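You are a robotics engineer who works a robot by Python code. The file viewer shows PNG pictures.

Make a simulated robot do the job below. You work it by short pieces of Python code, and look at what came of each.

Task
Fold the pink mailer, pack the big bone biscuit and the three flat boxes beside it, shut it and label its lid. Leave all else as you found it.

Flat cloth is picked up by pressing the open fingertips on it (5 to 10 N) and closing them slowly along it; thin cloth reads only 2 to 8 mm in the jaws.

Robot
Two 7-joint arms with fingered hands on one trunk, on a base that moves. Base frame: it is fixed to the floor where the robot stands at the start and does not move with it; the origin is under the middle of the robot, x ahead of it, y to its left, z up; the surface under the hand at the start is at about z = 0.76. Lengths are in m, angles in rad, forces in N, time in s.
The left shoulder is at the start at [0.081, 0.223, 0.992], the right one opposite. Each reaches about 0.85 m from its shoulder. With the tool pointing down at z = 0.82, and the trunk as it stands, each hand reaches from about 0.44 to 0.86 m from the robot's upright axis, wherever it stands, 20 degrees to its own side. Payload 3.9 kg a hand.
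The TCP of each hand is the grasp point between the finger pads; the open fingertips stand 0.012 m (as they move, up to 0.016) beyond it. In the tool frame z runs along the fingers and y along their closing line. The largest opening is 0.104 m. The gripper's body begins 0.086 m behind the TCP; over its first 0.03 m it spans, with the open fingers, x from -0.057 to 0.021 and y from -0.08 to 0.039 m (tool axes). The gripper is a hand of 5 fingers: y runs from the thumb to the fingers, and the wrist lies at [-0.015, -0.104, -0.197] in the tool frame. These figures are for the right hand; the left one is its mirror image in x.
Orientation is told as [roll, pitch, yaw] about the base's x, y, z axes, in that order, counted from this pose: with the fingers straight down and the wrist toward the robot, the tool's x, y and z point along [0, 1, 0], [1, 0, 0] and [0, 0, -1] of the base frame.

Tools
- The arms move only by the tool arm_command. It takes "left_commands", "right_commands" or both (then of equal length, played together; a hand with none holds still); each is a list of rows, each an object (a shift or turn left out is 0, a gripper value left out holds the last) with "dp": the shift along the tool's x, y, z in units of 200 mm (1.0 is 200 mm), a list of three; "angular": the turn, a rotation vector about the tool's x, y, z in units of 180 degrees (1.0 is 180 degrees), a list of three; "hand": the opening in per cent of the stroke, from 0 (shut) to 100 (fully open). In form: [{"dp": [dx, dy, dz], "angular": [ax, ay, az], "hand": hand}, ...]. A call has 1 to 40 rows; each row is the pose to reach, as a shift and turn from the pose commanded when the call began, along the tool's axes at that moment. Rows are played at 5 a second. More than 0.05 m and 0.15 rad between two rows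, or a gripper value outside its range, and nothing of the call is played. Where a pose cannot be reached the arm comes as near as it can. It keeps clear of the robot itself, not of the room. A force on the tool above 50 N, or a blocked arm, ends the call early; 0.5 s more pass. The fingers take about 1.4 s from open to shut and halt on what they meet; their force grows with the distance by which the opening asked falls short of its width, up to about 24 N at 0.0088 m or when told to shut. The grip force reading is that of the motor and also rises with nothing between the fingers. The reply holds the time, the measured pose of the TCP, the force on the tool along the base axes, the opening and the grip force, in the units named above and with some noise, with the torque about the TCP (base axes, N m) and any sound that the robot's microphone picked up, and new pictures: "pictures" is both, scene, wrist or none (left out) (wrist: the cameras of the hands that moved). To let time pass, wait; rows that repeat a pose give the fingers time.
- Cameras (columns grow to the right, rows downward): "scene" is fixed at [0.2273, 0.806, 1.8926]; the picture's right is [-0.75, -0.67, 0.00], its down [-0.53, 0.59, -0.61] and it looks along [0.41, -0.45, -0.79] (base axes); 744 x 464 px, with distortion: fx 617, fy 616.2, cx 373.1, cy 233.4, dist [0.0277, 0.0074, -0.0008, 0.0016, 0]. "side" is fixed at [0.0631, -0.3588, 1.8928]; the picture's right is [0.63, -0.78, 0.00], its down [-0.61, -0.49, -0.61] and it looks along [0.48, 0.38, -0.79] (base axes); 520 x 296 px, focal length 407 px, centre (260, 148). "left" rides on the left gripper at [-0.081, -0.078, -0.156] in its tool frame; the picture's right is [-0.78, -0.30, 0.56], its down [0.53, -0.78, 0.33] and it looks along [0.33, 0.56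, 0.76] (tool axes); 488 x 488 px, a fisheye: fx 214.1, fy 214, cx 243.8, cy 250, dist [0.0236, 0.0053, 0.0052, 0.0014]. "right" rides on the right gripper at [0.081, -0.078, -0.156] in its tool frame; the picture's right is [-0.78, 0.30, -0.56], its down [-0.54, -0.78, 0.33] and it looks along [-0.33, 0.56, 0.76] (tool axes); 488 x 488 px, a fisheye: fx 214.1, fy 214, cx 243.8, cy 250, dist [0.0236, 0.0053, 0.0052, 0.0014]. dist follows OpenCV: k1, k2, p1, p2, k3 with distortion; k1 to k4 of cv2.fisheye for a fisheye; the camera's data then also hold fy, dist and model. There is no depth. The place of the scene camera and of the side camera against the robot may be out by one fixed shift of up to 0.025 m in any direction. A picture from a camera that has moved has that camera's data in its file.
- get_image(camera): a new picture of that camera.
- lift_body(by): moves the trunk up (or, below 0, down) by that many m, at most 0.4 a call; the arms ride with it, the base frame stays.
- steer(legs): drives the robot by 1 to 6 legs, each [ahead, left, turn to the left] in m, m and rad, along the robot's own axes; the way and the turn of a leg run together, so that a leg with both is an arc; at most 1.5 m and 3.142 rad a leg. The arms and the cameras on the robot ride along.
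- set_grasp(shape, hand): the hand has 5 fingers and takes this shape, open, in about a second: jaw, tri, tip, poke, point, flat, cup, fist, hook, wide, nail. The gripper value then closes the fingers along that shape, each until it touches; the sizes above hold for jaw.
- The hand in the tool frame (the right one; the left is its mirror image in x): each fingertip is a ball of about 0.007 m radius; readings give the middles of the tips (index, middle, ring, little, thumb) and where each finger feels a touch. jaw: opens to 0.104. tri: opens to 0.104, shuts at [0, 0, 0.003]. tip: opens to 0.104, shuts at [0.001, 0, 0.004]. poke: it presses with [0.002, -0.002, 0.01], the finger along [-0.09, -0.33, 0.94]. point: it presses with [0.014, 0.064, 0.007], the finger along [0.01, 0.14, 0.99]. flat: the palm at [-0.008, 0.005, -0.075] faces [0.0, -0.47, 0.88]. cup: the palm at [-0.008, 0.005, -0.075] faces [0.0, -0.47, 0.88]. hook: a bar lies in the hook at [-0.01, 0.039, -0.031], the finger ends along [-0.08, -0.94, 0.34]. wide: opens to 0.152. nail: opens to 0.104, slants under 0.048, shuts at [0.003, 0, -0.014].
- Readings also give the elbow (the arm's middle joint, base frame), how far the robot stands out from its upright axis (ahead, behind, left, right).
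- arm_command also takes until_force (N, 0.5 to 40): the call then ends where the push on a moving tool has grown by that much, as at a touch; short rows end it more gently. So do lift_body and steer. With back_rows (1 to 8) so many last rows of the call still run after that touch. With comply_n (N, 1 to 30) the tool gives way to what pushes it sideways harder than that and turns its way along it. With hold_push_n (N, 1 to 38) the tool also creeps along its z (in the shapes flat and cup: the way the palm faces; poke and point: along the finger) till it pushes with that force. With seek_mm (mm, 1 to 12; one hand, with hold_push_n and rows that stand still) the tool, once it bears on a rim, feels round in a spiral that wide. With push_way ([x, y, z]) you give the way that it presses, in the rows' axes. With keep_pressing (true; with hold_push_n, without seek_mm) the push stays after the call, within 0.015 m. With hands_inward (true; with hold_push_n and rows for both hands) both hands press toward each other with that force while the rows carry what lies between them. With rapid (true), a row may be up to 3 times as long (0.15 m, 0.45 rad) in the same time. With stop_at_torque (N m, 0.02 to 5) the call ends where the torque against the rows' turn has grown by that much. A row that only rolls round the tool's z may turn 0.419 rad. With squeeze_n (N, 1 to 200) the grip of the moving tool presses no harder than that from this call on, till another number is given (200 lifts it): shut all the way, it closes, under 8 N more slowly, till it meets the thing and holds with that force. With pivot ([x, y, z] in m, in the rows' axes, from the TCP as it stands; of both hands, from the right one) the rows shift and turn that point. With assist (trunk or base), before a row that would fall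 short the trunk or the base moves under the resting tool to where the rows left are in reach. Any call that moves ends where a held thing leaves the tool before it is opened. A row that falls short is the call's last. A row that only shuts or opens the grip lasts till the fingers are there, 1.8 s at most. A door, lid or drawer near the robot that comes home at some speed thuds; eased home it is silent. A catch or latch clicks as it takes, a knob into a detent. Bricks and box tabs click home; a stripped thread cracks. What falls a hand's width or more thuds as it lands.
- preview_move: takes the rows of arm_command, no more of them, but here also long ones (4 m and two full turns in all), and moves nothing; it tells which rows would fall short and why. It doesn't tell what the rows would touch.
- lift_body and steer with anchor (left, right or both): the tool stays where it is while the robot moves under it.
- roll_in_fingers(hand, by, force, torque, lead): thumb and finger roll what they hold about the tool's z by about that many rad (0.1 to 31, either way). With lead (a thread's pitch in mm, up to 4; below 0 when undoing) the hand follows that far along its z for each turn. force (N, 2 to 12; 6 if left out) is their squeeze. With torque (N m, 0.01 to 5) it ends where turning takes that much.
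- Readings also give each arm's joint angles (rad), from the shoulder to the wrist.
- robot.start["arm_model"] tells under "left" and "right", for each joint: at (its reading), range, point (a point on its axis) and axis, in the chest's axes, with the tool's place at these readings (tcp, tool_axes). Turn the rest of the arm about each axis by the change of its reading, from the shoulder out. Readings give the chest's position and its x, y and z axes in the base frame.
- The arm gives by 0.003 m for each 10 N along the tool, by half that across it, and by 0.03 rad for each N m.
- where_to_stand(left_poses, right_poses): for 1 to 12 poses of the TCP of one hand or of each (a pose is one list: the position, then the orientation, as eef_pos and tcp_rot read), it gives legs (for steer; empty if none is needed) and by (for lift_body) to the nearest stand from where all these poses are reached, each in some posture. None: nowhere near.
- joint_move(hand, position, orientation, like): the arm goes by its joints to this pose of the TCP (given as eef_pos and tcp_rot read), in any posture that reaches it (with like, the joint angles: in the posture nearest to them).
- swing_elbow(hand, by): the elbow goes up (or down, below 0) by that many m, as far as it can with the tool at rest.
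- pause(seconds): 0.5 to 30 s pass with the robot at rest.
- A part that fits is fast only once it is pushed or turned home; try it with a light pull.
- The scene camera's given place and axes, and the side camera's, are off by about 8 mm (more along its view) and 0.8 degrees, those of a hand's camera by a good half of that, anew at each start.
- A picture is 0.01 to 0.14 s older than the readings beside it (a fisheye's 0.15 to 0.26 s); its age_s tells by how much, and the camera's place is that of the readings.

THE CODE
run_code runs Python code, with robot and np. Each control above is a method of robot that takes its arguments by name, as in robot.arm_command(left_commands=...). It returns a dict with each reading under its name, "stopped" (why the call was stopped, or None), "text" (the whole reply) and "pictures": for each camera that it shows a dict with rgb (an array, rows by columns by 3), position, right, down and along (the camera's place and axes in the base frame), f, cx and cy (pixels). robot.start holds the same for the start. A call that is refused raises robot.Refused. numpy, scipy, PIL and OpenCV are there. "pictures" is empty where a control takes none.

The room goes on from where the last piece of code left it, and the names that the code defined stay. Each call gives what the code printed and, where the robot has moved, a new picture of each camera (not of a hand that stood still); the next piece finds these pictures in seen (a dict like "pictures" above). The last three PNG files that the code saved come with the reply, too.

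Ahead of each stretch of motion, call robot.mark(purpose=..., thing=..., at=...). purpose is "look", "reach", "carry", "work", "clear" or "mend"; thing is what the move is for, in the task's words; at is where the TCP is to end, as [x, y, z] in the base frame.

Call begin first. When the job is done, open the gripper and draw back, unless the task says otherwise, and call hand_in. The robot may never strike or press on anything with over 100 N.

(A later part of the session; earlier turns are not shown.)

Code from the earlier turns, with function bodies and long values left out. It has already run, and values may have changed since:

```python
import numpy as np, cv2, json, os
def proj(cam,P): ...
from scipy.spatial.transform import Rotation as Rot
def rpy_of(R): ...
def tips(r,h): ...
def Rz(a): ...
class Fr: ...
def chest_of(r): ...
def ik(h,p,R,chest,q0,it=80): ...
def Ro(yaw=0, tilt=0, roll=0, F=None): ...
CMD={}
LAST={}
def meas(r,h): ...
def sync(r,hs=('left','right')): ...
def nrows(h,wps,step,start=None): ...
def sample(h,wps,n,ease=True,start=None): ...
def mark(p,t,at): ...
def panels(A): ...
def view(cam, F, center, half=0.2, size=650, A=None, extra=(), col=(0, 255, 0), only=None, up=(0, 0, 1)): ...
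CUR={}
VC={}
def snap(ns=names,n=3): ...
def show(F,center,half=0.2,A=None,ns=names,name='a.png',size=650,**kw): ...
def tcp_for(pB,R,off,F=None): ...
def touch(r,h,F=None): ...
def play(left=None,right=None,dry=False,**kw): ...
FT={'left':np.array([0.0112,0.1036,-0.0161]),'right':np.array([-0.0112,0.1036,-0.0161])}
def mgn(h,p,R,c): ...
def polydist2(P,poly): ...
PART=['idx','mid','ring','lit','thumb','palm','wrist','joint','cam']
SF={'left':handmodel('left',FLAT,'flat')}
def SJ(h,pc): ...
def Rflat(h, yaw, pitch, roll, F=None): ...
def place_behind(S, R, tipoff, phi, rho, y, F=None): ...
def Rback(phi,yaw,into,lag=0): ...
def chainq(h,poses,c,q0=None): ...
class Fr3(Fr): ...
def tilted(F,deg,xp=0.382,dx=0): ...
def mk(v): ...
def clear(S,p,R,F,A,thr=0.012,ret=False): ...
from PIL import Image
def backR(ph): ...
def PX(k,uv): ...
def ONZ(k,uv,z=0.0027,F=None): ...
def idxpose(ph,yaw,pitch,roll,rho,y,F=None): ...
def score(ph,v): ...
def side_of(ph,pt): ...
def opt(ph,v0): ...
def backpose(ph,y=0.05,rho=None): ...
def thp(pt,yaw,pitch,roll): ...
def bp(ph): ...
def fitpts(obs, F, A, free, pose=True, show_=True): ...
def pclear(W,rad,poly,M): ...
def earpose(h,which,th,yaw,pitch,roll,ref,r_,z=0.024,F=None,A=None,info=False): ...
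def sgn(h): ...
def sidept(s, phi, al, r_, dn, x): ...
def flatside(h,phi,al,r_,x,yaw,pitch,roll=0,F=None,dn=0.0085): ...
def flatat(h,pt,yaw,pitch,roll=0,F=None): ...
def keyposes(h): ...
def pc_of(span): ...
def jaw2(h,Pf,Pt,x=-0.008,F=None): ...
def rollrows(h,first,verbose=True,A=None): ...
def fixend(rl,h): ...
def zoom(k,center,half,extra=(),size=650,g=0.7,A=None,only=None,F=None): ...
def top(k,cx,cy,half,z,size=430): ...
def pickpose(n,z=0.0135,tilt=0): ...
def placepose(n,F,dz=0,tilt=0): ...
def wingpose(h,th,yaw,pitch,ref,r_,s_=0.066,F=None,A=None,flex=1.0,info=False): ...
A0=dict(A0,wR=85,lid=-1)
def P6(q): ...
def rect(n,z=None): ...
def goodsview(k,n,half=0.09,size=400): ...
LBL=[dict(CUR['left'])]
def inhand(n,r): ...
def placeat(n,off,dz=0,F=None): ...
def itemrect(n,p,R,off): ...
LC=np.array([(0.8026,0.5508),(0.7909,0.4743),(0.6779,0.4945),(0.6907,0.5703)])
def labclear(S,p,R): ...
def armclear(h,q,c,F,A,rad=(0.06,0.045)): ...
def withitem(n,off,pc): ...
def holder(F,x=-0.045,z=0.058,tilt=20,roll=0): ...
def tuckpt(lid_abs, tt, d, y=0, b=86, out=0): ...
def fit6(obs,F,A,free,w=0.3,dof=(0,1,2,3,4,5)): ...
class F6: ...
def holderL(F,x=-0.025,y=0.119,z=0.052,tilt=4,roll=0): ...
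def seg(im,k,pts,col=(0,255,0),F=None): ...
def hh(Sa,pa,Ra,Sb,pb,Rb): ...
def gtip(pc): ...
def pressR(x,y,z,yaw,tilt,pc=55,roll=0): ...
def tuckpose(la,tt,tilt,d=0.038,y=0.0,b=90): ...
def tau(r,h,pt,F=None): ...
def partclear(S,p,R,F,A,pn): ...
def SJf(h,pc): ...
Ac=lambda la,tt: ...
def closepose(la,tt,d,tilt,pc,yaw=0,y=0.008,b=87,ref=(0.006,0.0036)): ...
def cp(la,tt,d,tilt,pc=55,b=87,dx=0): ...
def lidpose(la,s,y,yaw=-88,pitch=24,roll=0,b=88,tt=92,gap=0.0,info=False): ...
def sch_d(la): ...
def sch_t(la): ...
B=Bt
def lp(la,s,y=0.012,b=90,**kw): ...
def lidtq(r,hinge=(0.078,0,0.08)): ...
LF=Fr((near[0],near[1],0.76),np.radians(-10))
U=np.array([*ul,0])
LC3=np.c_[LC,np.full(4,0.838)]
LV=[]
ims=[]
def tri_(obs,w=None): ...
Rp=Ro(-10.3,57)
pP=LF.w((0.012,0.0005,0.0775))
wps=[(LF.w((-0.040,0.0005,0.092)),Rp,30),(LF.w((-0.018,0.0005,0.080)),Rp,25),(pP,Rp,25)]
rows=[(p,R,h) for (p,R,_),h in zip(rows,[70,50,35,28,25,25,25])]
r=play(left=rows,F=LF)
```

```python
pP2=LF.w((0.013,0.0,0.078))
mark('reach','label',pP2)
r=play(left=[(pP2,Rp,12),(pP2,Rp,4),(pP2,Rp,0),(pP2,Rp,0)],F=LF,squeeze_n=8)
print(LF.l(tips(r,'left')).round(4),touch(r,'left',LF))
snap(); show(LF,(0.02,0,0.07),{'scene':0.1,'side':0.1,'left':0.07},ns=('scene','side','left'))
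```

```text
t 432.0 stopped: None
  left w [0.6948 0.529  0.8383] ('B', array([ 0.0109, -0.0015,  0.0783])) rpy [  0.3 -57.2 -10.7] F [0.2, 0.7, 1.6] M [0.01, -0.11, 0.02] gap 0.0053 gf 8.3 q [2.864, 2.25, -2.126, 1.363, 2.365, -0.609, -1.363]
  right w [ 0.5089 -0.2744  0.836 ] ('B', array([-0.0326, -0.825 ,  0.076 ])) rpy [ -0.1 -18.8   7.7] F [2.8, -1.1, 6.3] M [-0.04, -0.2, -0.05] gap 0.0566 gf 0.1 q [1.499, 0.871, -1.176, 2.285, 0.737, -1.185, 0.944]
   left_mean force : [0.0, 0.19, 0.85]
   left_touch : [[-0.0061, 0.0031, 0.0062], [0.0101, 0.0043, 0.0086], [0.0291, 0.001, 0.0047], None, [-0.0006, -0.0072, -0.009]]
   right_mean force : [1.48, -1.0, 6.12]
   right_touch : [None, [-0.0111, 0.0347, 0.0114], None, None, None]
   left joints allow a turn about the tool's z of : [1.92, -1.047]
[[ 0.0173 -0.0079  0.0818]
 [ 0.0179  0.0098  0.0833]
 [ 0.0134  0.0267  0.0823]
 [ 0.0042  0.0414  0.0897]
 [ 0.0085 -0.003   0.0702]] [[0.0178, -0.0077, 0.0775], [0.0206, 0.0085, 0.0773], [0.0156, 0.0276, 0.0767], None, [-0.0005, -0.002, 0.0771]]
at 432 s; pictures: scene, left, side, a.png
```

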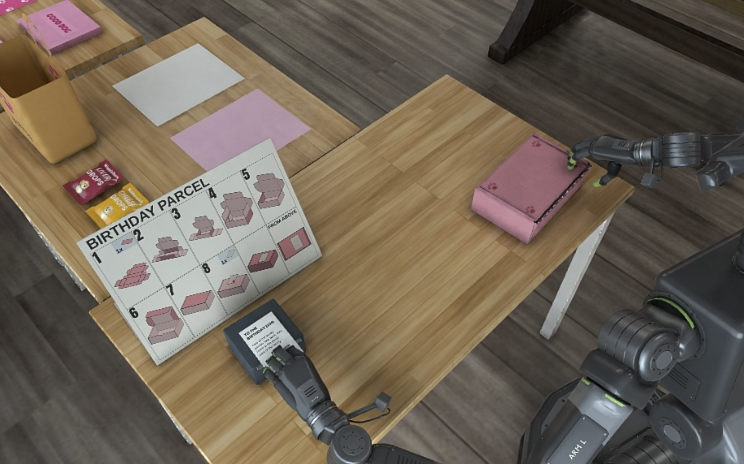

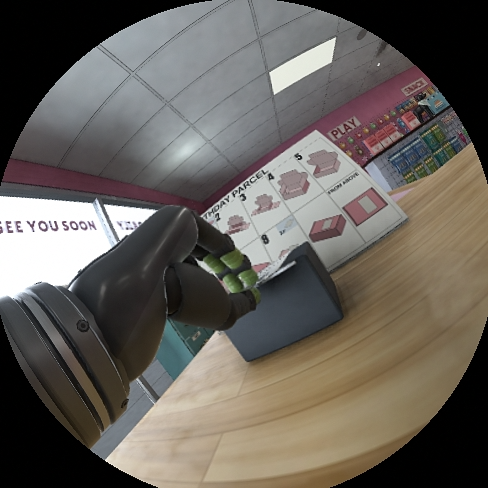

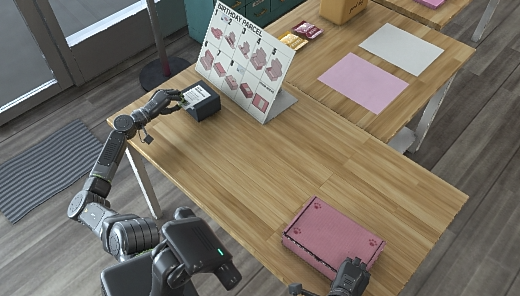

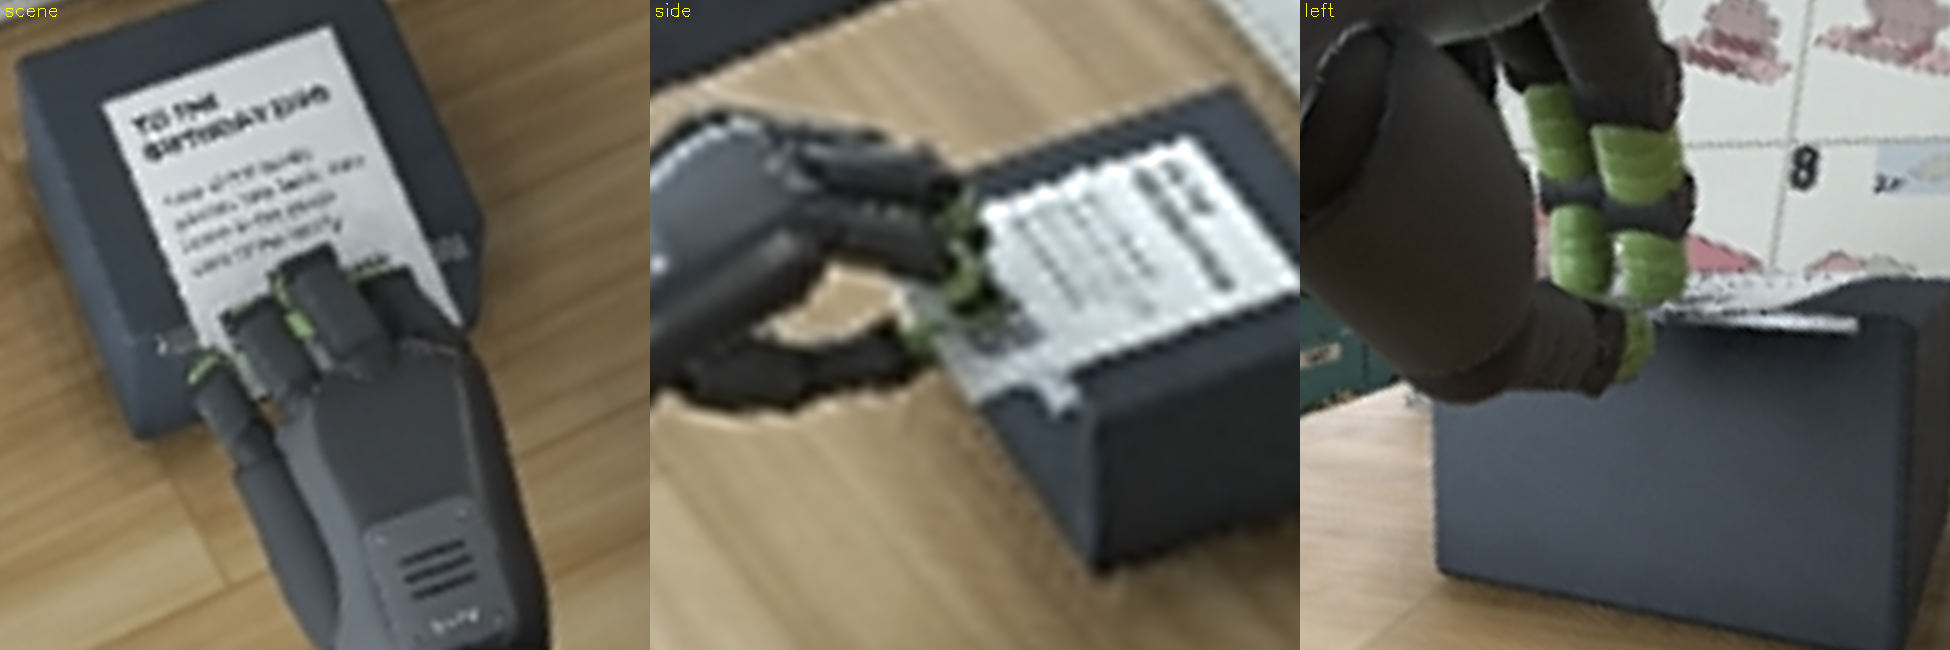

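```python
p0=CMD['left'][0]; print(LF.l(p0)); Rp=CMD['left'][1]
def peel(dz): return p0+U*(0.104-np.sqrt(0.104**2-dz**2))+np.array([0,0,dz])
mark('work','label',peel(0.02))
r=play(left=[(peel(z),Rp,None) for z in (0.004,0.009,0.014,0.02)],F=LF,until_force=6)
print(LF.l(tips(r,'left')).round(4),touch(r,'left',LF))
snap(); show(LF,(0.04,0,0.08),{'scene':0.1,'side':0.1,'left':0.08},ns=('scene','side','left'))
```

```text
[0.013 0.    0.078]
t 433.4 stopped: None
  left w [0.6955 0.5316 0.8574] ('B', array([0.0112, 0.0012, 0.0974])) rpy [ -0.5 -56.8 -10. ] F [-0.5, -0.5, 0.6] M [0.02, -0.02, -0.03] gap 0.0048 gf 7.7 q [2.812, 2.215, -2.1, 1.381, 2.375, -0.583, -1.312]
  right w [ 0.5099 -0.2733  0.8379] ('B', array([-0.0318, -0.8237,  0.0779])) rpy [ -0.1 -18.7   8. ] F [1.2, -0.7, 6.3] M [-0.03, -0.25, -0.04] gap 0.0566 gf 0.1 q [1.492, 0.871, -1.18, 2.283, 0.731, -1.18, 0.942]
   left_touch : [[-0.0058, 0.0015, 0.0049], None, [0.0268, -0.0025, 0.002], None, [-0.0002, -0.002, -0.0004]]
   right_touch : [None, [-0.011, 0.0354, 0.0124], None, None, None]
   left joints allow a turn about the tool's z of : [2.094, -0.873]
[[ 0.0165 -0.0043  0.1006]
 [ 0.0169  0.012   0.1012]
 [ 0.0124  0.029   0.0996]
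 [ 0.004   0.0439  0.1082]
 [ 0.0086  0.0011  0.0907]] [[0.016, -0.0047, 0.096], None, [0.0117, 0.0279, 0.0941], None, [0.0097, 0.001, 0.0959]]
at 433 s; pictures: scene, left, side, a.png
```

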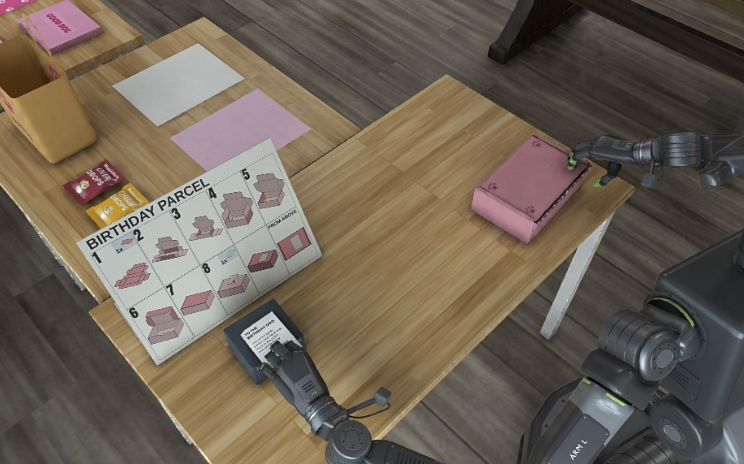

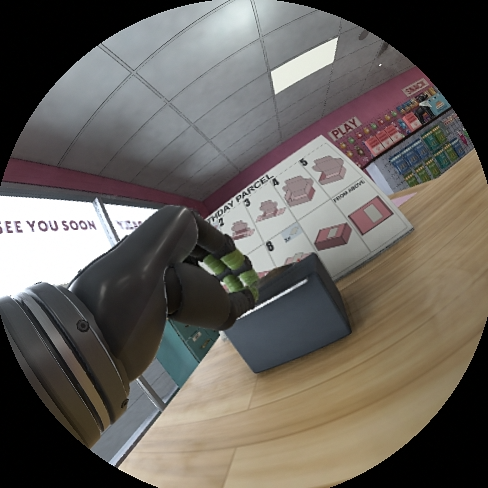

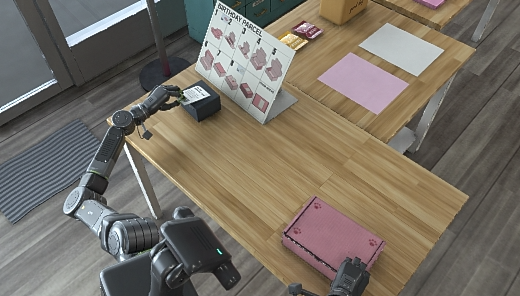

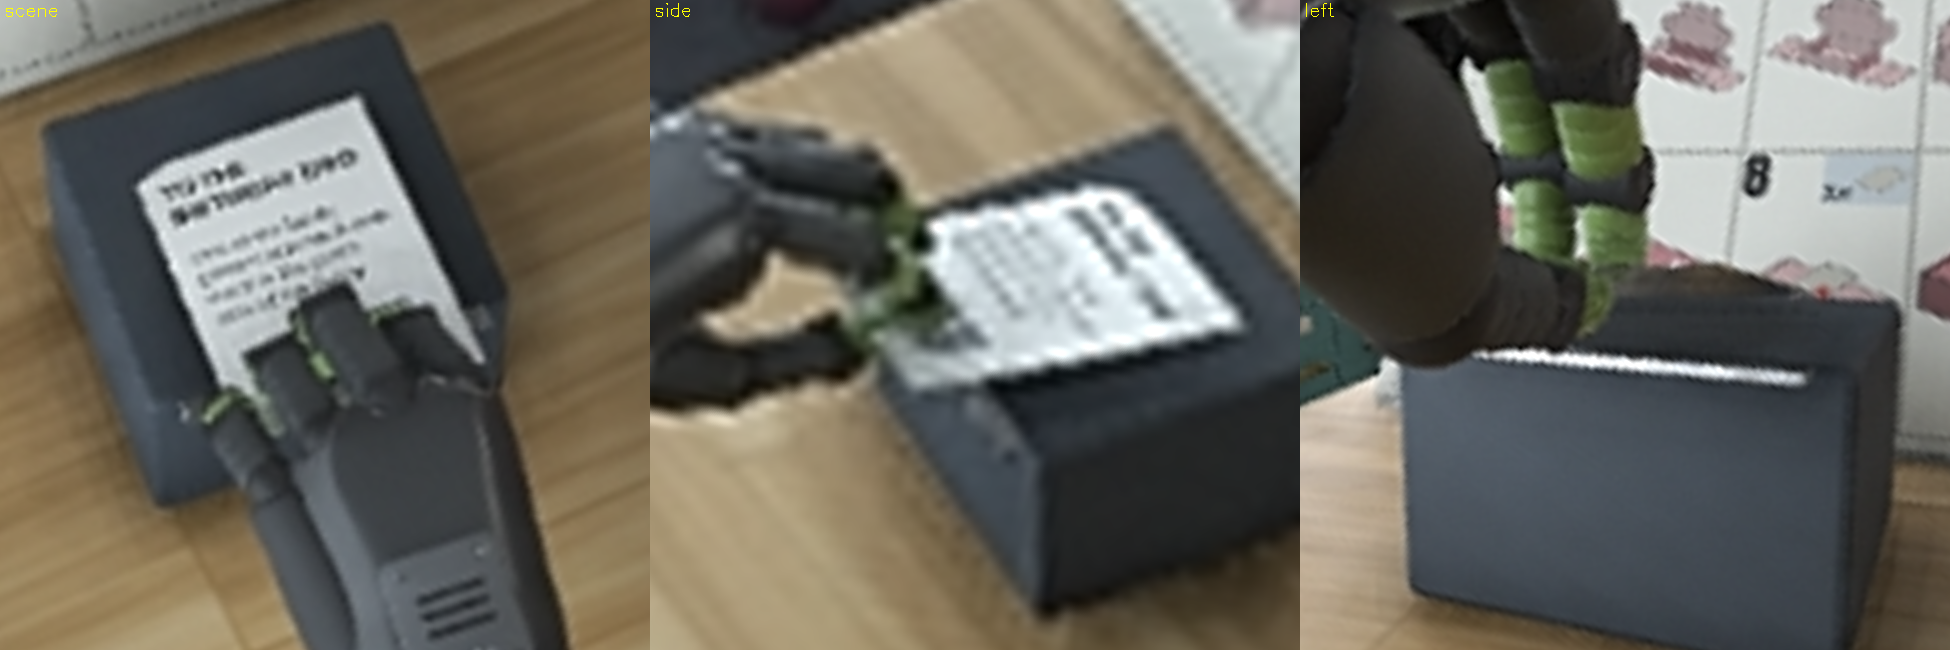

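```python
p1,Rp=CMD['left']
pts_=[p1+np.array([0,0,z])+U*x+np.array([0,y,0]) for x,y,z in ((0.001,0,0.01),(0.003,0,0.025),(0.004,0,0.043),(0.002,-0.004,0.063),(-0.004,-0.015,0.080),(-0.008,-0.028,0.088))]
mark('carry','label',pts_[-1])
r=play(left=[(p,Rp,None) for p in pts_],F=LF)
print(LF.l(tips(r,'left')).round(4),touch(r,'left',LF))
snap(); c=LF.l(CMD['left'][0])+[0.04,0,-0.02]; show(LF,c,{'scene':0.1,'side':0.1,'left':0.09},ns=('scene','side','left'))
```

```text
t 435.1 stopped: None
  left w [0.6876 0.5031 0.9459] ('B', array([ 0.0083, -0.0283,  0.1859])) rpy [ -0.4 -56.8 -10. ] F [0.8, -0.8, -0.2] M [0.04, 0.0, -0.01] gap 0.0021 gf 8.2 q [2.519, 2.133, -1.855, 1.578, 2.269, -0.456, -0.983]
  right w [ 0.5094 -0.273   0.8382] ('B', array([-0.0324, -0.8235,  0.0782])) rpy [ -0.1 -18.7   8. ] F [0.8, -0.1, 6.9] M [-0.06, -0.23, -0.03] gap 0.0561 gf 0.1 q [1.492, 0.871, -1.18, 2.283, 0.731, -1.178, 0.942]
   left_touch : [[-0.0072, 0.0001, 0.0035], None, [0.0273, -0.003, -0.0014], None, [-0.0007, -0.0005, 0.0016]]
   right_touch : [None, [-0.011, 0.0339, 0.0123], None, None, None]
   left joints allow a turn about the tool's z of : [2.443, -0.873]
[[ 0.0147 -0.0338  0.1886]
 [ 0.0136 -0.0173  0.1881]
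 [ 0.009  -0.0017  0.1878]
 [ 0.0009  0.0135  0.1958]
 [ 0.0072 -0.0286  0.1811]] [[0.0113, -0.0355, 0.1841], None, [0.0057, -0.001, 0.1841], None, [0.0094, -0.029, 0.1846]]
at 435 s; pictures: scene, left, side, a.png
```

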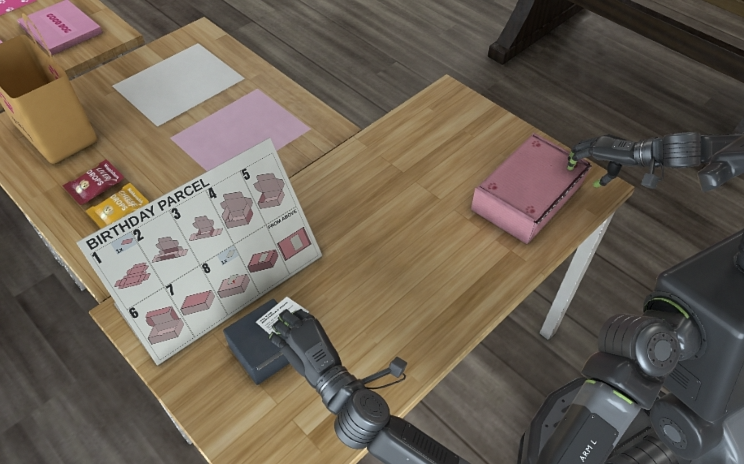

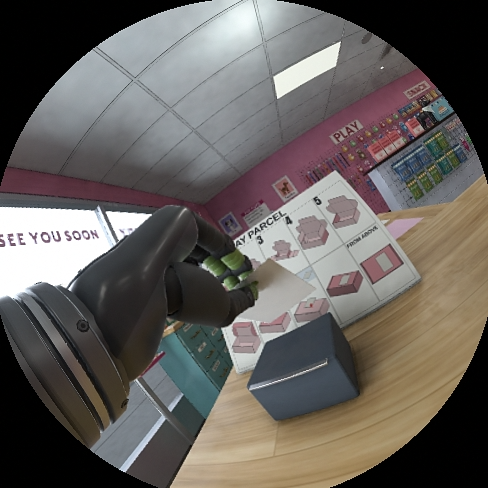

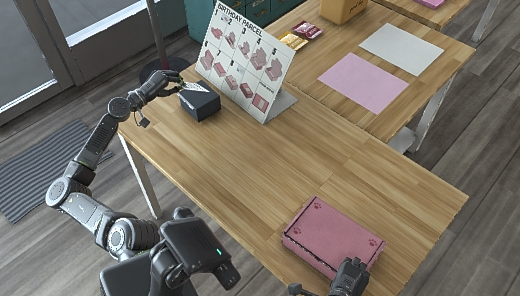

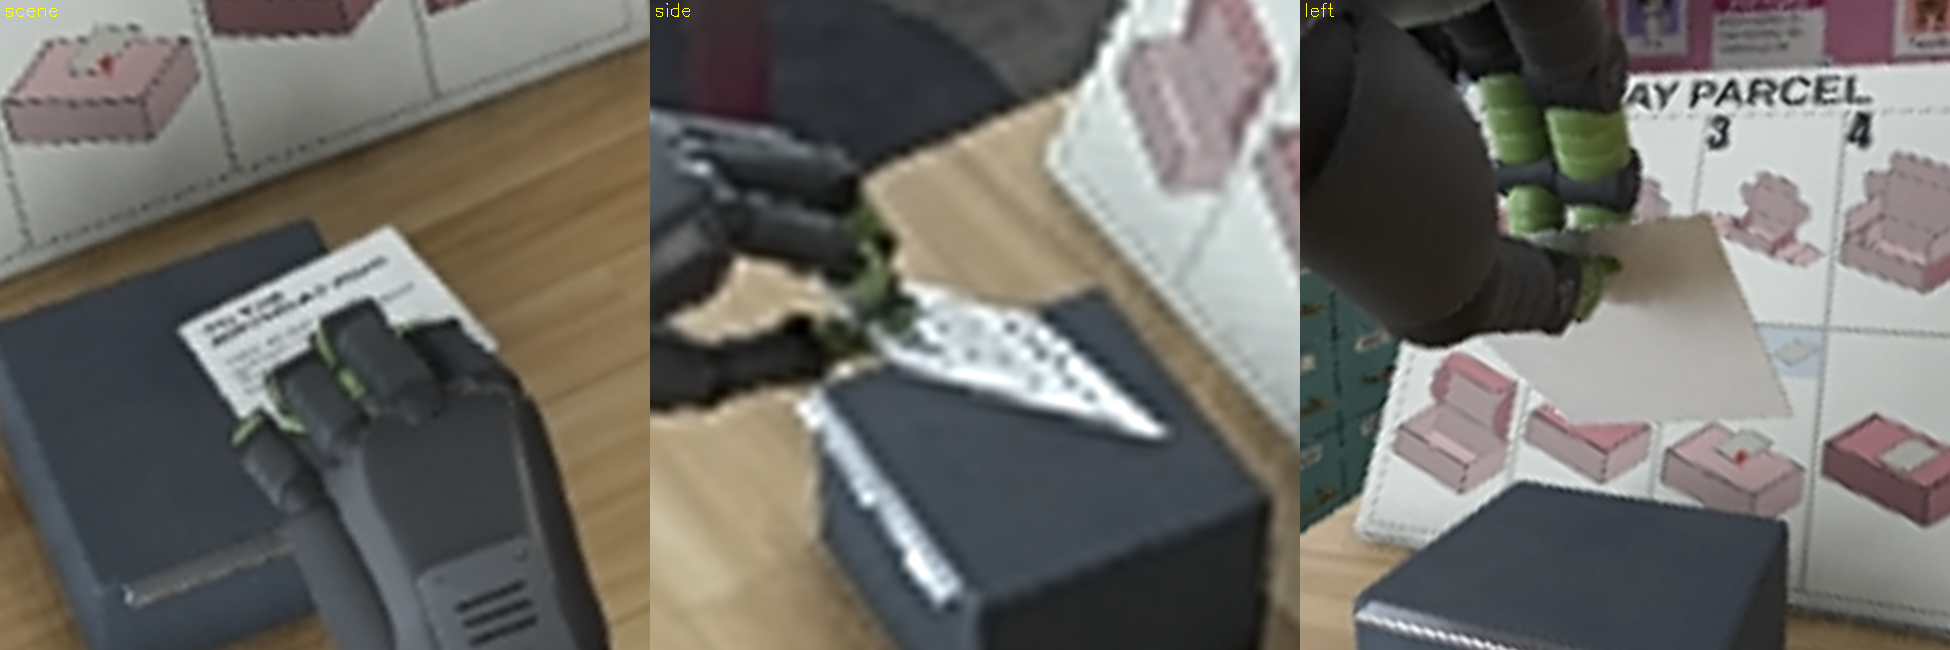

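```python
from scipy.optimize import least_squares
LL,LW=0.114,0.077
CN={'NL':(0,LW/2,0),'NR':(0,-LW/2,0),'FL':(LL,LW/2,0),'FR':(LL,-LW/2,0)}
def fitlab(obs,x0):
    def res(x):
        Rl=Rot.from_euler('xyz',x[3:]).as_matrix(); o=[]
        for vc,cn,uv,w in obs:
            P=x[:3]+Rl@np.array(CN[cn]); o+=list((proj(vc,P)-uv)*w*np.linalg.norm(P-vc['position'])/vc['f']*1000)
        return o
    s=least_squares(res,x0); print('res mm',np.round(s.fun,1)); return s.x
obs=[(VC['scene'],'FL',(177,328),1),(VC['scene'],'FR',(388,226),1),(VC['side'],'FR',(520,437),0.7),(VC['side'],'FL',(397,310),0.3),
     (VC['left'],'NR',(405,214),1.5),(VC['left'],'FR',(492,413),1.5),(VC['left'],'FL',(278,424),1.5)]
pm,Rm=meas(LAST['r'],'left')
x=fitlab(obs,np.r_[pm-0.01*U,0,0.5,-0.17]); print(LF.l(x[:3]),np.degrees(x[3:]))
Rl=Rot.from_euler('xyz',x[3:]).as_matrix()
LT_p=Rm.T@(x[:3]-pm); LT_R=Rm.T@Rl; print(LT_p.round(4)); print(LT_R.round(3))
def labc(p,R): return np.array([p+R@(LT_p+LT_R@np.array(CN[k])) for k in ('NL','NR','FR','FL')])
ims=[]
for k in ('scene','side','left'):
    im,vc=view(CUR[k],LF,c,0.1 if k!='left' else 0.09,650); cv2.polylines(im,[np.round(proj(vc,labc(pm,Rm))*16).astype(np.int32)],True,(0,255,0),1,cv2.LINE_AA,4); ims.append(im)
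Image.fromarray(np.hstack(ims)).save('a.png')
```

```text
res mm [-1.4  0.  -0.3 -0.3 -0.4 -0.2 -0.7  1.  -0.3 -0.   2.6  0.2 -1.4 -0.1]
[ 0.0004 -0.0235  0.1931] [-10.2579  36.0263 -13.5754]
[ 0.0047  0.0017 -0.0106]
[[-0.043  0.989  0.142]
 [-0.05  -0.144  0.988]
 [ 0.998  0.035  0.055]]
at 435 s; pictures: a.png
```

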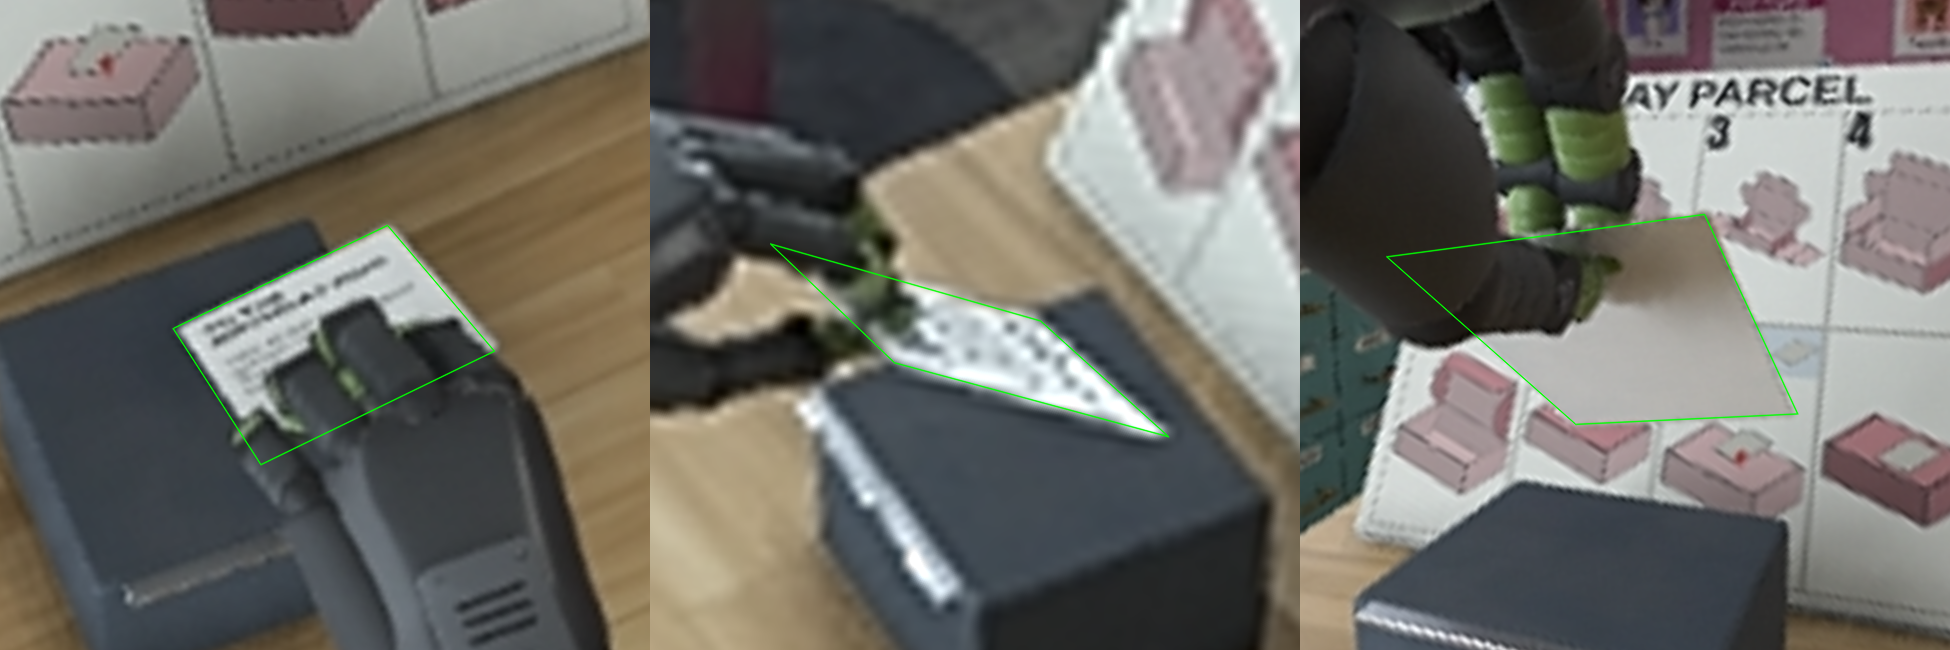

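```python
r=LAST['r']; cc=chest_of(r)
AS=dict(A0,b=90,lid=90,f=84,t=80); P=panels(AS); print({k:P[k].round(3).tolist() for k in ('lid',)})
ZL=0.079
def labpose(pitch_hand,pitch_lab,xf=0.059,y=-0.02,roll=0,zf=ZL,yaw=0):
    # hand oriented so the free label would have pitch_hand; pinch placed for label pitch pitch_lab with far edge at xf
    Rl=Rz(B.yaw+np.radians(yaw))@Rot.from_euler('xyz',np.radians([roll,pitch_hand,0])).as_matrix(); R=Rl@LT_R.T
    piv_l=LT_R.T@(np.array([0,0,0.002])-LT_p)   # pinch in label frame
    Rl2=Rz(B.yaw+np.radians(yaw))@Rot.from_euler('y',np.radians(pitch_lab)).as_matrix()
    pin=B.w((xf,y,zf))+Rl2@(piv_l-[LL,0,0])
    return pin-R@np.array([0,0,0.002]),R
for ph in (40,36,30,25,20,15):
    for pl in (10,13,16,20):
        p,R=labpose(ph,pl)
        print(ph,pl,B.l(p).round(3),np.round(rpy_of(R,B),0) if 0 else '',clear(SJ('left',0),p,R,B,AS,0.008),'|',clear(SJ('left',15),p,R,B,AS,0.008),'|',mgn('left',p,R,cc))
```

```text
{'lid': [[0.079, -0.111, 0.08], [0.079, 0.111, 0.08], [-0.074, 0.111, 0.08], [-0.074, -0.111, 0.08]]}
40 10 [-0.042 -0.024  0.096]  f:thumb-1 lid:thumb-7 t:thumb-5 | f:thumb-4 lid:thumb-10 t:thumb-8 | 0.25/0.71
40 13 [-0.042 -0.024  0.101]  f:thumb+4 lid:thumb-1 t:thumb+0 | f:thumb+1 lid:thumb-5 t:thumb-4 | 0.25/0.71
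40 16 [-0.04  -0.024  0.106]  lid:thumb+4 t:thumb+5 | f:thumb+6 lid:thumb-0 t:thumb+1 | 0.24/0.72
40 20 [-0.038 -0.024  0.113]   | lid:thumb+7 t:thumb+8 | 0.24/0.72
36 10 [-0.043 -0.024  0.096]  f:thumb-3 lid:thumb-9 t:thumb-7 | f:thumb-7 lid:thumb-10 t:thumb-9 | 0.28/0.71
36 13 [-0.042 -0.024  0.101]  f:thumb+2 lid:thumb-3 t:thumb-2 | f:thumb-2 lid:thumb-7 t:thumb-6 | 0.27/0.71
36 16 [-0.04  -0.024  0.106]  f:thumb+7 lid:thumb+2 t:thumb+3 | f:thumb+3 lid:thumb-2 t:thumb-1 | 0.27/0.71
36 20 [-0.038 -0.024  0.113]   | lid:thumb+5 t:thumb+6 | 0.27/0.71
30 10 [-0.043 -0.024  0.096]  f:thumb-8 lid:thumb-11 t:thumb-10 | f:thumb-11 lid:thumb-9 t:thumb-11 | 0.32/0.70
30 13 [-0.042 -0.024  0.101]  f:thumb-3 lid:thumb-6 t:thumb-5 | f:thumb-6 lid:thumb-10 t:thumb-9 | 0.31/0.71
30 16 [-0.04  -0.024  0.106]  f:thumb+2 lid:thumb-1 t:thumb-0 | f:thumb-1 lid:thumb-5 t:thumb-4 | 0.31/0.71
30 20 [-0.038 -0.024  0.113]  lid:thumb+6 t:thumb+7 | f:thumb+6 lid:thumb+1 t:thumb+3 | 0.31/0.71
25 10 [-0.043 -0.024  0.096]  f:thumb-10 lid:thumb-11 t:thumb-11 | f:thumb-9 lid:thumb-10 t:thumb-8 | 0.35/0.70
25 13 [-0.042 -0.024  0.101]  f:thumb-6 lid:thumb-8 t:thumb-8 | f:thumb-9 lid:thumb-11 t:thumb-9 | 0.34/0.70
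25 16 [-0.041 -0.024  0.106]  f:thumb-2 lid:thumb-3 t:thumb-3 | f:thumb-5 lid:thumb-8 t:thumb-7 | 0.34/0.71
25 20 [-0.038 -0.024  0.113]  f:thumb+5 lid:thumb+4 t:thumb+4 | f:thumb+2 lid:thumb-1 t:thumb-0 | 0.34/0.71
20 10 [-0.043 -0.024  0.096]  f:thumb-9 lid:thumb-9 t:thumb-9 | f:thumb-10 lid:thumb-9 t:thumb-11 | 0.38/0.70
20 13 [-0.042 -0.024  0.101]  f:thumb-11 lid:thumb-11 t:thumb-9 | f:thumb-11 lid:thumb-10 t:thumb-11 | 0.37/0.70
20 16 [-0.041 -0.024  0.106]  f:thumb-6 lid:thumb-6 t:thumb-6 | f:thumb-9 lid:thumb-10 t:thumb-10 | 0.37/0.70
20 20 [-0.039 -0.024  0.113]  f:thumb+0 lid:thumb+0 t:thumb+0 | f:thumb-2 lid:thumb-4 t:thumb-3 | 0.37/0.71
15 10 [-0.043 -0.024  0.095]  f:thumb-11 lid:thumb-10 t:thumb-11 | f:thumb-12 lid:thumb-9 t:thumb-9 | 0.40/0.70
15 13 [-0.042 -0.024  0.101]  f:thumb-11 lid:thumb-10 t:thumb-11 | f:thumb-10 lid:thumb-10 t:thumb-9 | 0.40/0.70
15 16 [-0.041 -0.024  0.106]  f:thumb-9 lid:thumb-10 t:thumb-10 | f:thumb-9 lid:thumb-10 t:thumb-9 | 0.40/0.70
15 20 [-0.039 -0.024  0.112]  f:thumb-5 lid:thumb-4 t:thumb-4 | f:thumb-7 lid:thumb-7 t:thumb-7 | 0.40/0.71
at 435 s; pictures: none, as the robot has not moved
```

```python
pL,RL=labpose(35,20); pL0,_=labpose(35,35); print(B.l(pL),B.l(pL0))
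def labplane(pl,xf=0.059,y=-0.02,zf=ZL):
    Rl=Rot.from_euler('y',np.radians(pl)).as_matrix(); o=np.array([xf,y,zf])-Rl@[LL,0,0]; return o,Rl
def labdist(S,p,R,pl):
    o,Rl=labplane(pl); Wl=(B.l(S[:,:3]@R.T+p)-o)@Rl
    d=np.sqrt(np.maximum(0,np.abs(Wl[:,0]-LL/2)-LL/2)**2+np.maximum(0,np.abs(Wl[:,1])-LW/2)**2+Wl[:,2]**2)-S[:,3]
    return {PART[k]:round(d[S[:,4]==k].min()*1000) for k in range(5)}
for yaw in (35,50,65,80):
  for pitch,roll in ((25,0),(35,10),(40,0)):
    R=Rflat('right',yaw,pitch,roll,B); p=tcp_for(np.array([0.044,-0.022,ZL+0.0055+0.0075]),R,FT['right'],B)
    print(yaw,pitch,roll,B.l(p).round(3),hh(SJ('left',10),pL,RL,SF['right'],p,R),hh(SJ('left',0),pL0,RL,SF['right'],p+[0,0,0.03],R),labdist(SF['right'],p,R,20),clear(SF['right'],p,R,B,AS,0.008),mgn('right',p,R,cc))
```

```text
[-0.0383 -0.0241  0.1131] [-0.0265 -0.0241  0.1367]
35 25 0 [-0.043 -0.07   0.05 ] thumb-thumb -6 idx-idx -7 {'idx': -5, 'mid': 0, 'ring': 4, 'lit': 17, 'thumb': -7} lid:mid+3 0.61/0.88
35 35 10 [-0.055 -0.061  0.07 ] mid-thumb -12 ring-thumb -10 {'idx': 1, 'mid': 0, 'ring': 1, 'lit': 16, 'thumb': 6} lid:mid+3 0.69/0.91
35 40 0 [-0.05  -0.074  0.077] mid-thumb -12 idx-thumb -9 {'idx': -2, 'mid': 0, 'ring': 6, 'lit': 22, 'thumb': 2} lid:mid+3 0.71/0.94
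50 25 0 [-0.028 -0.091  0.05 ] idx-thumb -3 thumb-thumb -5 {'idx': -6, 'mid': 0, 'ring': 6, 'lit': 19, 'thumb': -9} lid:mid+3 0.85/0.88
50 35 10 [-0.041 -0.085  0.07 ] idx-thumb -14 idx-thumb -12 {'idx': -1, 'mid': 0, 'ring': 3, 'lit': 18, 'thumb': 5} lid:mid+3 0.72/0.92
50 40 0 [-0.033 -0.096  0.077] idx-thumb -14 idx-thumb -10 {'idx': -3, 'mid': 0, 'ring': 8, 'lit': 24, 'thumb': 1} lid:mid+3 0.68/0.94
65 25 0 [-0.008 -0.107  0.05 ] idx-thumb +6 idx-thumb +4 {'idx': -6, 'mid': 0, 'ring': 7, 'lit': 20, 'thumb': -7} lid:mid+3 0.69/0.89
65 35 10 [-0.022 -0.105  0.07 ] idx-thumb -5 idx-thumb -8 {'idx': -1, 'mid': 0, 'ring': 5, 'lit': 19, 'thumb': 6} lid:mid+3 0.60/0.93
65 40 0 [-0.011 -0.114  0.077] idx-thumb -3 idx-thumb -4 {'idx': -4, 'mid': 0, 'ring': 9, 'lit': 27, 'thumb': 3} lid:mid+3 0.59/0.95
80 25 0 [ 0.016 -0.117  0.05 ] idx-thumb +23 idx-thumb +20 {'idx': -6, 'mid': 0, 'ring': 9, 'lit': 25, 'thumb': 0} lid:mid+3 0.48/0.92
80 35 10 [ 0.002 -0.119  0.07 ] idx-thumb +13 idx-thumb +9 {'idx': -1, 'mid': 0, 'ring': 7, 'lit': 23, 'thumb': 8} lid:mid+3 0.43/0.96
80 40 0 [ 0.014 -0.125  0.077] idx-thumb +16 idx-thumb +13 {'idx': -4, 'mid': 0, 'ring': 11, 'lit': 31, 'thumb': 5} lid:mid+3 0.46/0.97
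at 435 s; pictures: none, as the robot has not moved
```

```python
sync(LAST['r'])
pLh=pL0+np.array([0,0,0.03])
pl0,Rl0_=CMD['left']
wl=[(np.array([0.665,0.36,0.965]),Ro(-10,56,2)),(np.array([0.61,0.05,0.965]),Ro(-6,56,6)),(pLh+np.array([0.005,0.07,0.015]),RL),(pLh,RL)]
n=nrows('left',wl,0.045); rowsL=sample('left',wl,n); print(n)
RR=Rflat('right',82,32,10,B); pRpin=tcp_for(np.array([0.044,-0.022,ZL+0.0055+0.0075]),RR,FT['right'],B)
pRh=pRpin+np.array([0,-0.05,0.075]); print(B.l(pRh))
pr0,Rr0=CMD['right']
wr=[(pr0+np.array([0,0,0.02]),Rr0),(pr0+np.array([0.01,-0.02,0.065]),Ro(20,15,0,B)),(pRh,RR)]
nr=nrows('right',wr,0.04); print(nr)
rowsR=sample('right',wr,nr); rowsR=[(pr0+np.array([0,0,-0.001]),Rr0,None)]*(n-nr-2)+rowsR; rowsR+= [rowsR[-1]]*(n-len(rowsR))
play(left=rowsL,right=rowsR,dry=True)
q=np.array(LAST['r']['left_joint angles']); qr=np.array(LAST['r']['right_joint angles'])
for w,v in zip(rowsL,rowsR):
    q,ep,er,pts=ik('left',w[0],w[1],cc,q,it=15); qr,*_=ik('right',v[0],v[1],cc,qr,it=15)
    print(w[0].round(3),q.round(2),armclear('left',q,cc,B,AS),'|',hh(SJ('left',0),w[0],w[1],SJ('right',55),v[0],v[1]),clear(SJ('right',55),v[0],v[1],B,AS,0.015),qr.round(1))
print(clear(SJ('right',100),pRh,RR,B,AS,0.05), clear(SF['right'],pRh,RR,B,AS,0.05),hh(SJ('left',0),pLh,RL,SF['right'],pRh,RR))
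```

```text
19
[ 0.0051 -0.1692  0.1396]
12
PREVIEW 19 rows: left hand would fall short: row 8, 9, 10, 11, 12, 13, 14, 15, 16, 17, 18, 19 (row 8: joint 4, 5 at its end (1 is at the shoulder); short by 0.011 m and 0.0 rad; another posture of the arm reaches the last pose; with assist the robot looks for a place from which the rows are in reach)
left fingertips at the last pose, as now bent (base frame): [[0.576, -0.221, 0.928], [0.575, -0.204, 0.93], [0.572, -0.188, 0.931], [0.563, -0.174, 0.942], [0.568, -0.213, 0.921]]
right fingertips at the last pose, as now bent (base frame): [[0.599, -0.324, 0.895], [0.616, -0.328, 0.892], [0.632, -0.331, 0.894], [0.649, -0.334, 0.903], [0.588, -0.395, 0.888]]
[0.684 0.479 0.95 ] [ 2.45  2.14 -1.84  1.68  2.21 -0.37 -0.89] table 0.160 elbow [0.18 0.48 0.89] | cam-cam +605 lid:mid-4 feR:ring+9 wR:ring+1 oR:ring+10 iR:ring+5 [ 1.5  0.9 -1.2  2.3  0.7 -1.2  0.9]
[0.678 0.439 0.957] [ 2.27  2.14 -1.78  1.84  2.09 -0.21 -0.7 ] table 0.170 elbow [0.17 0.49 0.92] | cam-cam +564 lid:mid-4 feR:ring+9 wR:ring+1 oR:ring+10 iR:ring+5 [ 1.5  0.9 -1.2  2.3  0.7 -1.2  0.9]
[0.671 0.399 0.963] [ 1.86  2.13 -1.59  1.98  1.98  0.05 -0.45] table 0.181 elbow [0.15 0.49 0.98] | cam-cam +523 lid:mid-4 feR:ring+9 wR:ring+1 oR:ring+10 iR:ring+5 [ 1.5  0.9 -1.2  2.3  0.7 -1.2  0.9]
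[0.665 0.359 0.965] [ 1.41  2.15 -1.36  2.11  2.17  0.32 -0.5 ] table 0.184 elbow [0.16 0.49 1.06] | cam-cam +482 lid:mid-4 feR:ring+9 wR:ring+1 oR:ring+10 iR:ring+5 [ 1.5  0.9 -1.2  2.3  0.7 -1.2  0.9]
[0.658 0.319 0.965] [ 1.17  2.16 -1.21  2.24  2.35  0.51 -0.62] table 0.185 elbow [0.18 0.48 1.1 ] | cam-cam +439 lid:mid-4 feR:ring+9 wR:ring+1 oR:ring+10 iR:ring+5 [ 1.5  0.9 -1.2  2.3  0.7 -1.2  0.9]
[0.651 0.279 0.965] [ 0.97  2.17 -1.05  2.35  2.51  0.68 -0.72] table 0.185 elbow [0.2  0.47 1.12] | cam-cam +397  [ 1.6  0.9 -1.2  2.3  0.8 -1.2  0.9]
[0.644 0.239 0.965] [ 0.78  2.16 -0.86  2.45  2.65  0.85 -0.81] table 0.185 elbow [0.23 0.46 1.14] | cam-cam +381  [ 1.7  0.9 -1.1  2.2  1.1 -1.1  0.7]
[0.637 0.198 0.965] [ 0.57  2.15 -0.63  2.51  2.79  1.02 -0.9 ] table 0.186 elbow [0.26 0.45 1.15] | cam-cam +367  [ 1.7  0.9 -1.1  2.1  1.3 -1.1  0.5]
[0.63  0.158 0.965] [ 0.32  2.15 -0.33  2.51  2.86  1.21 -0.96] table 0.190 elbow [0.31 0.43 1.16] | cam-cam +349  [ 1.7  0.9 -1.1  2.   1.4 -1.1  0.2]
[0.623 0.118 0.965] [ 0.03  2.02  0.08  2.51  2.86  1.4  -1.2 ] table 0.191 elbow [0.35 0.43 1.12] | cam-cam +332  [ 1.7  0.9 -1.1  1.8  1.6 -1.1 -0. ]
[0.615 0.078 0.965] [-0.59  1.96  0.79  2.51  2.86  1.62 -1.43] table 0.189 elbow [0.41 0.41 1.07] | cam-idx +309  [ 1.7  0.8 -1.1  1.7  1.7 -1.1 -0.2]
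[0.608 0.038 0.965] [-1.15  2.09  1.4   2.51  2.86  1.81 -1.62] f 0.178 elbow [0.46 0.37 1.01] | cam-idx +283  [ 1.7  0.8 -1.1  1.6  1.8 -1.2 -0.4]
[ 0.599 -0.002  0.962] [-1.15  2.3   1.5   2.51  2.86  2.   -1.67] f 0.182 elbow [0.5  0.31 1.02] | cam-idx +260  [ 1.7  0.7 -1.1  1.4  1.9 -1.3 -0.6]
[ 0.59  -0.042  0.958] [-1.15  2.5   1.5   2.51  2.86  2.01 -1.71] f 0.187 elbow [0.52 0.25 1.03] | idx-idx +241  [ 1.7  0.6 -1.1  1.2  2.  -1.5 -0.7]
[ 0.581 -0.082  0.952] [-1.15  2.57  1.5   2.43  2.86  2.01 -1.74] f 0.176 elbow [0.52 0.22 1.03] | idx-idx +206  [ 1.8  0.5 -1.1  1.   2.  -1.6 -0.9]
[ 0.574 -0.121  0.945] [-1.15  2.57  1.5   2.33  2.86  2.01 -1.77] f 0.163 elbow [0.52 0.22 1.03] | idx-idx +171  [ 1.8  0.4 -1.1  0.8  2.  -1.7 -1.1]
[ 0.57  -0.161  0.938] [-1.15  2.57  1.51  2.25  2.86  2.01 -1.78] f 0.154 elbow [0.52 0.22 1.03] | idx-idx +134  [ 1.9  0.3 -1.2  0.6  2.  -1.8 -1.2]
[ 0.568 -0.195  0.931] [-1.15  2.57  1.5   2.18  2.86  2.01 -1.78] f 0.148 elbow [0.52 0.22 1.03] | idx-idx +102  [ 1.9  0.3 -1.2  0.6  2.  -1.8 -1.2]
[ 0.567 -0.213  0.927] [-1.15  2.57  1.5   2.15  2.86  2.01 -1.78] f 0.145 elbow [0.52 0.22 1.03] | idx-idx +85  [ 1.9  0.3 -1.2  0.6  2.  -1.8 -1.2]
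  idx-idx +45
at 435 s; pictures: scene, side
```

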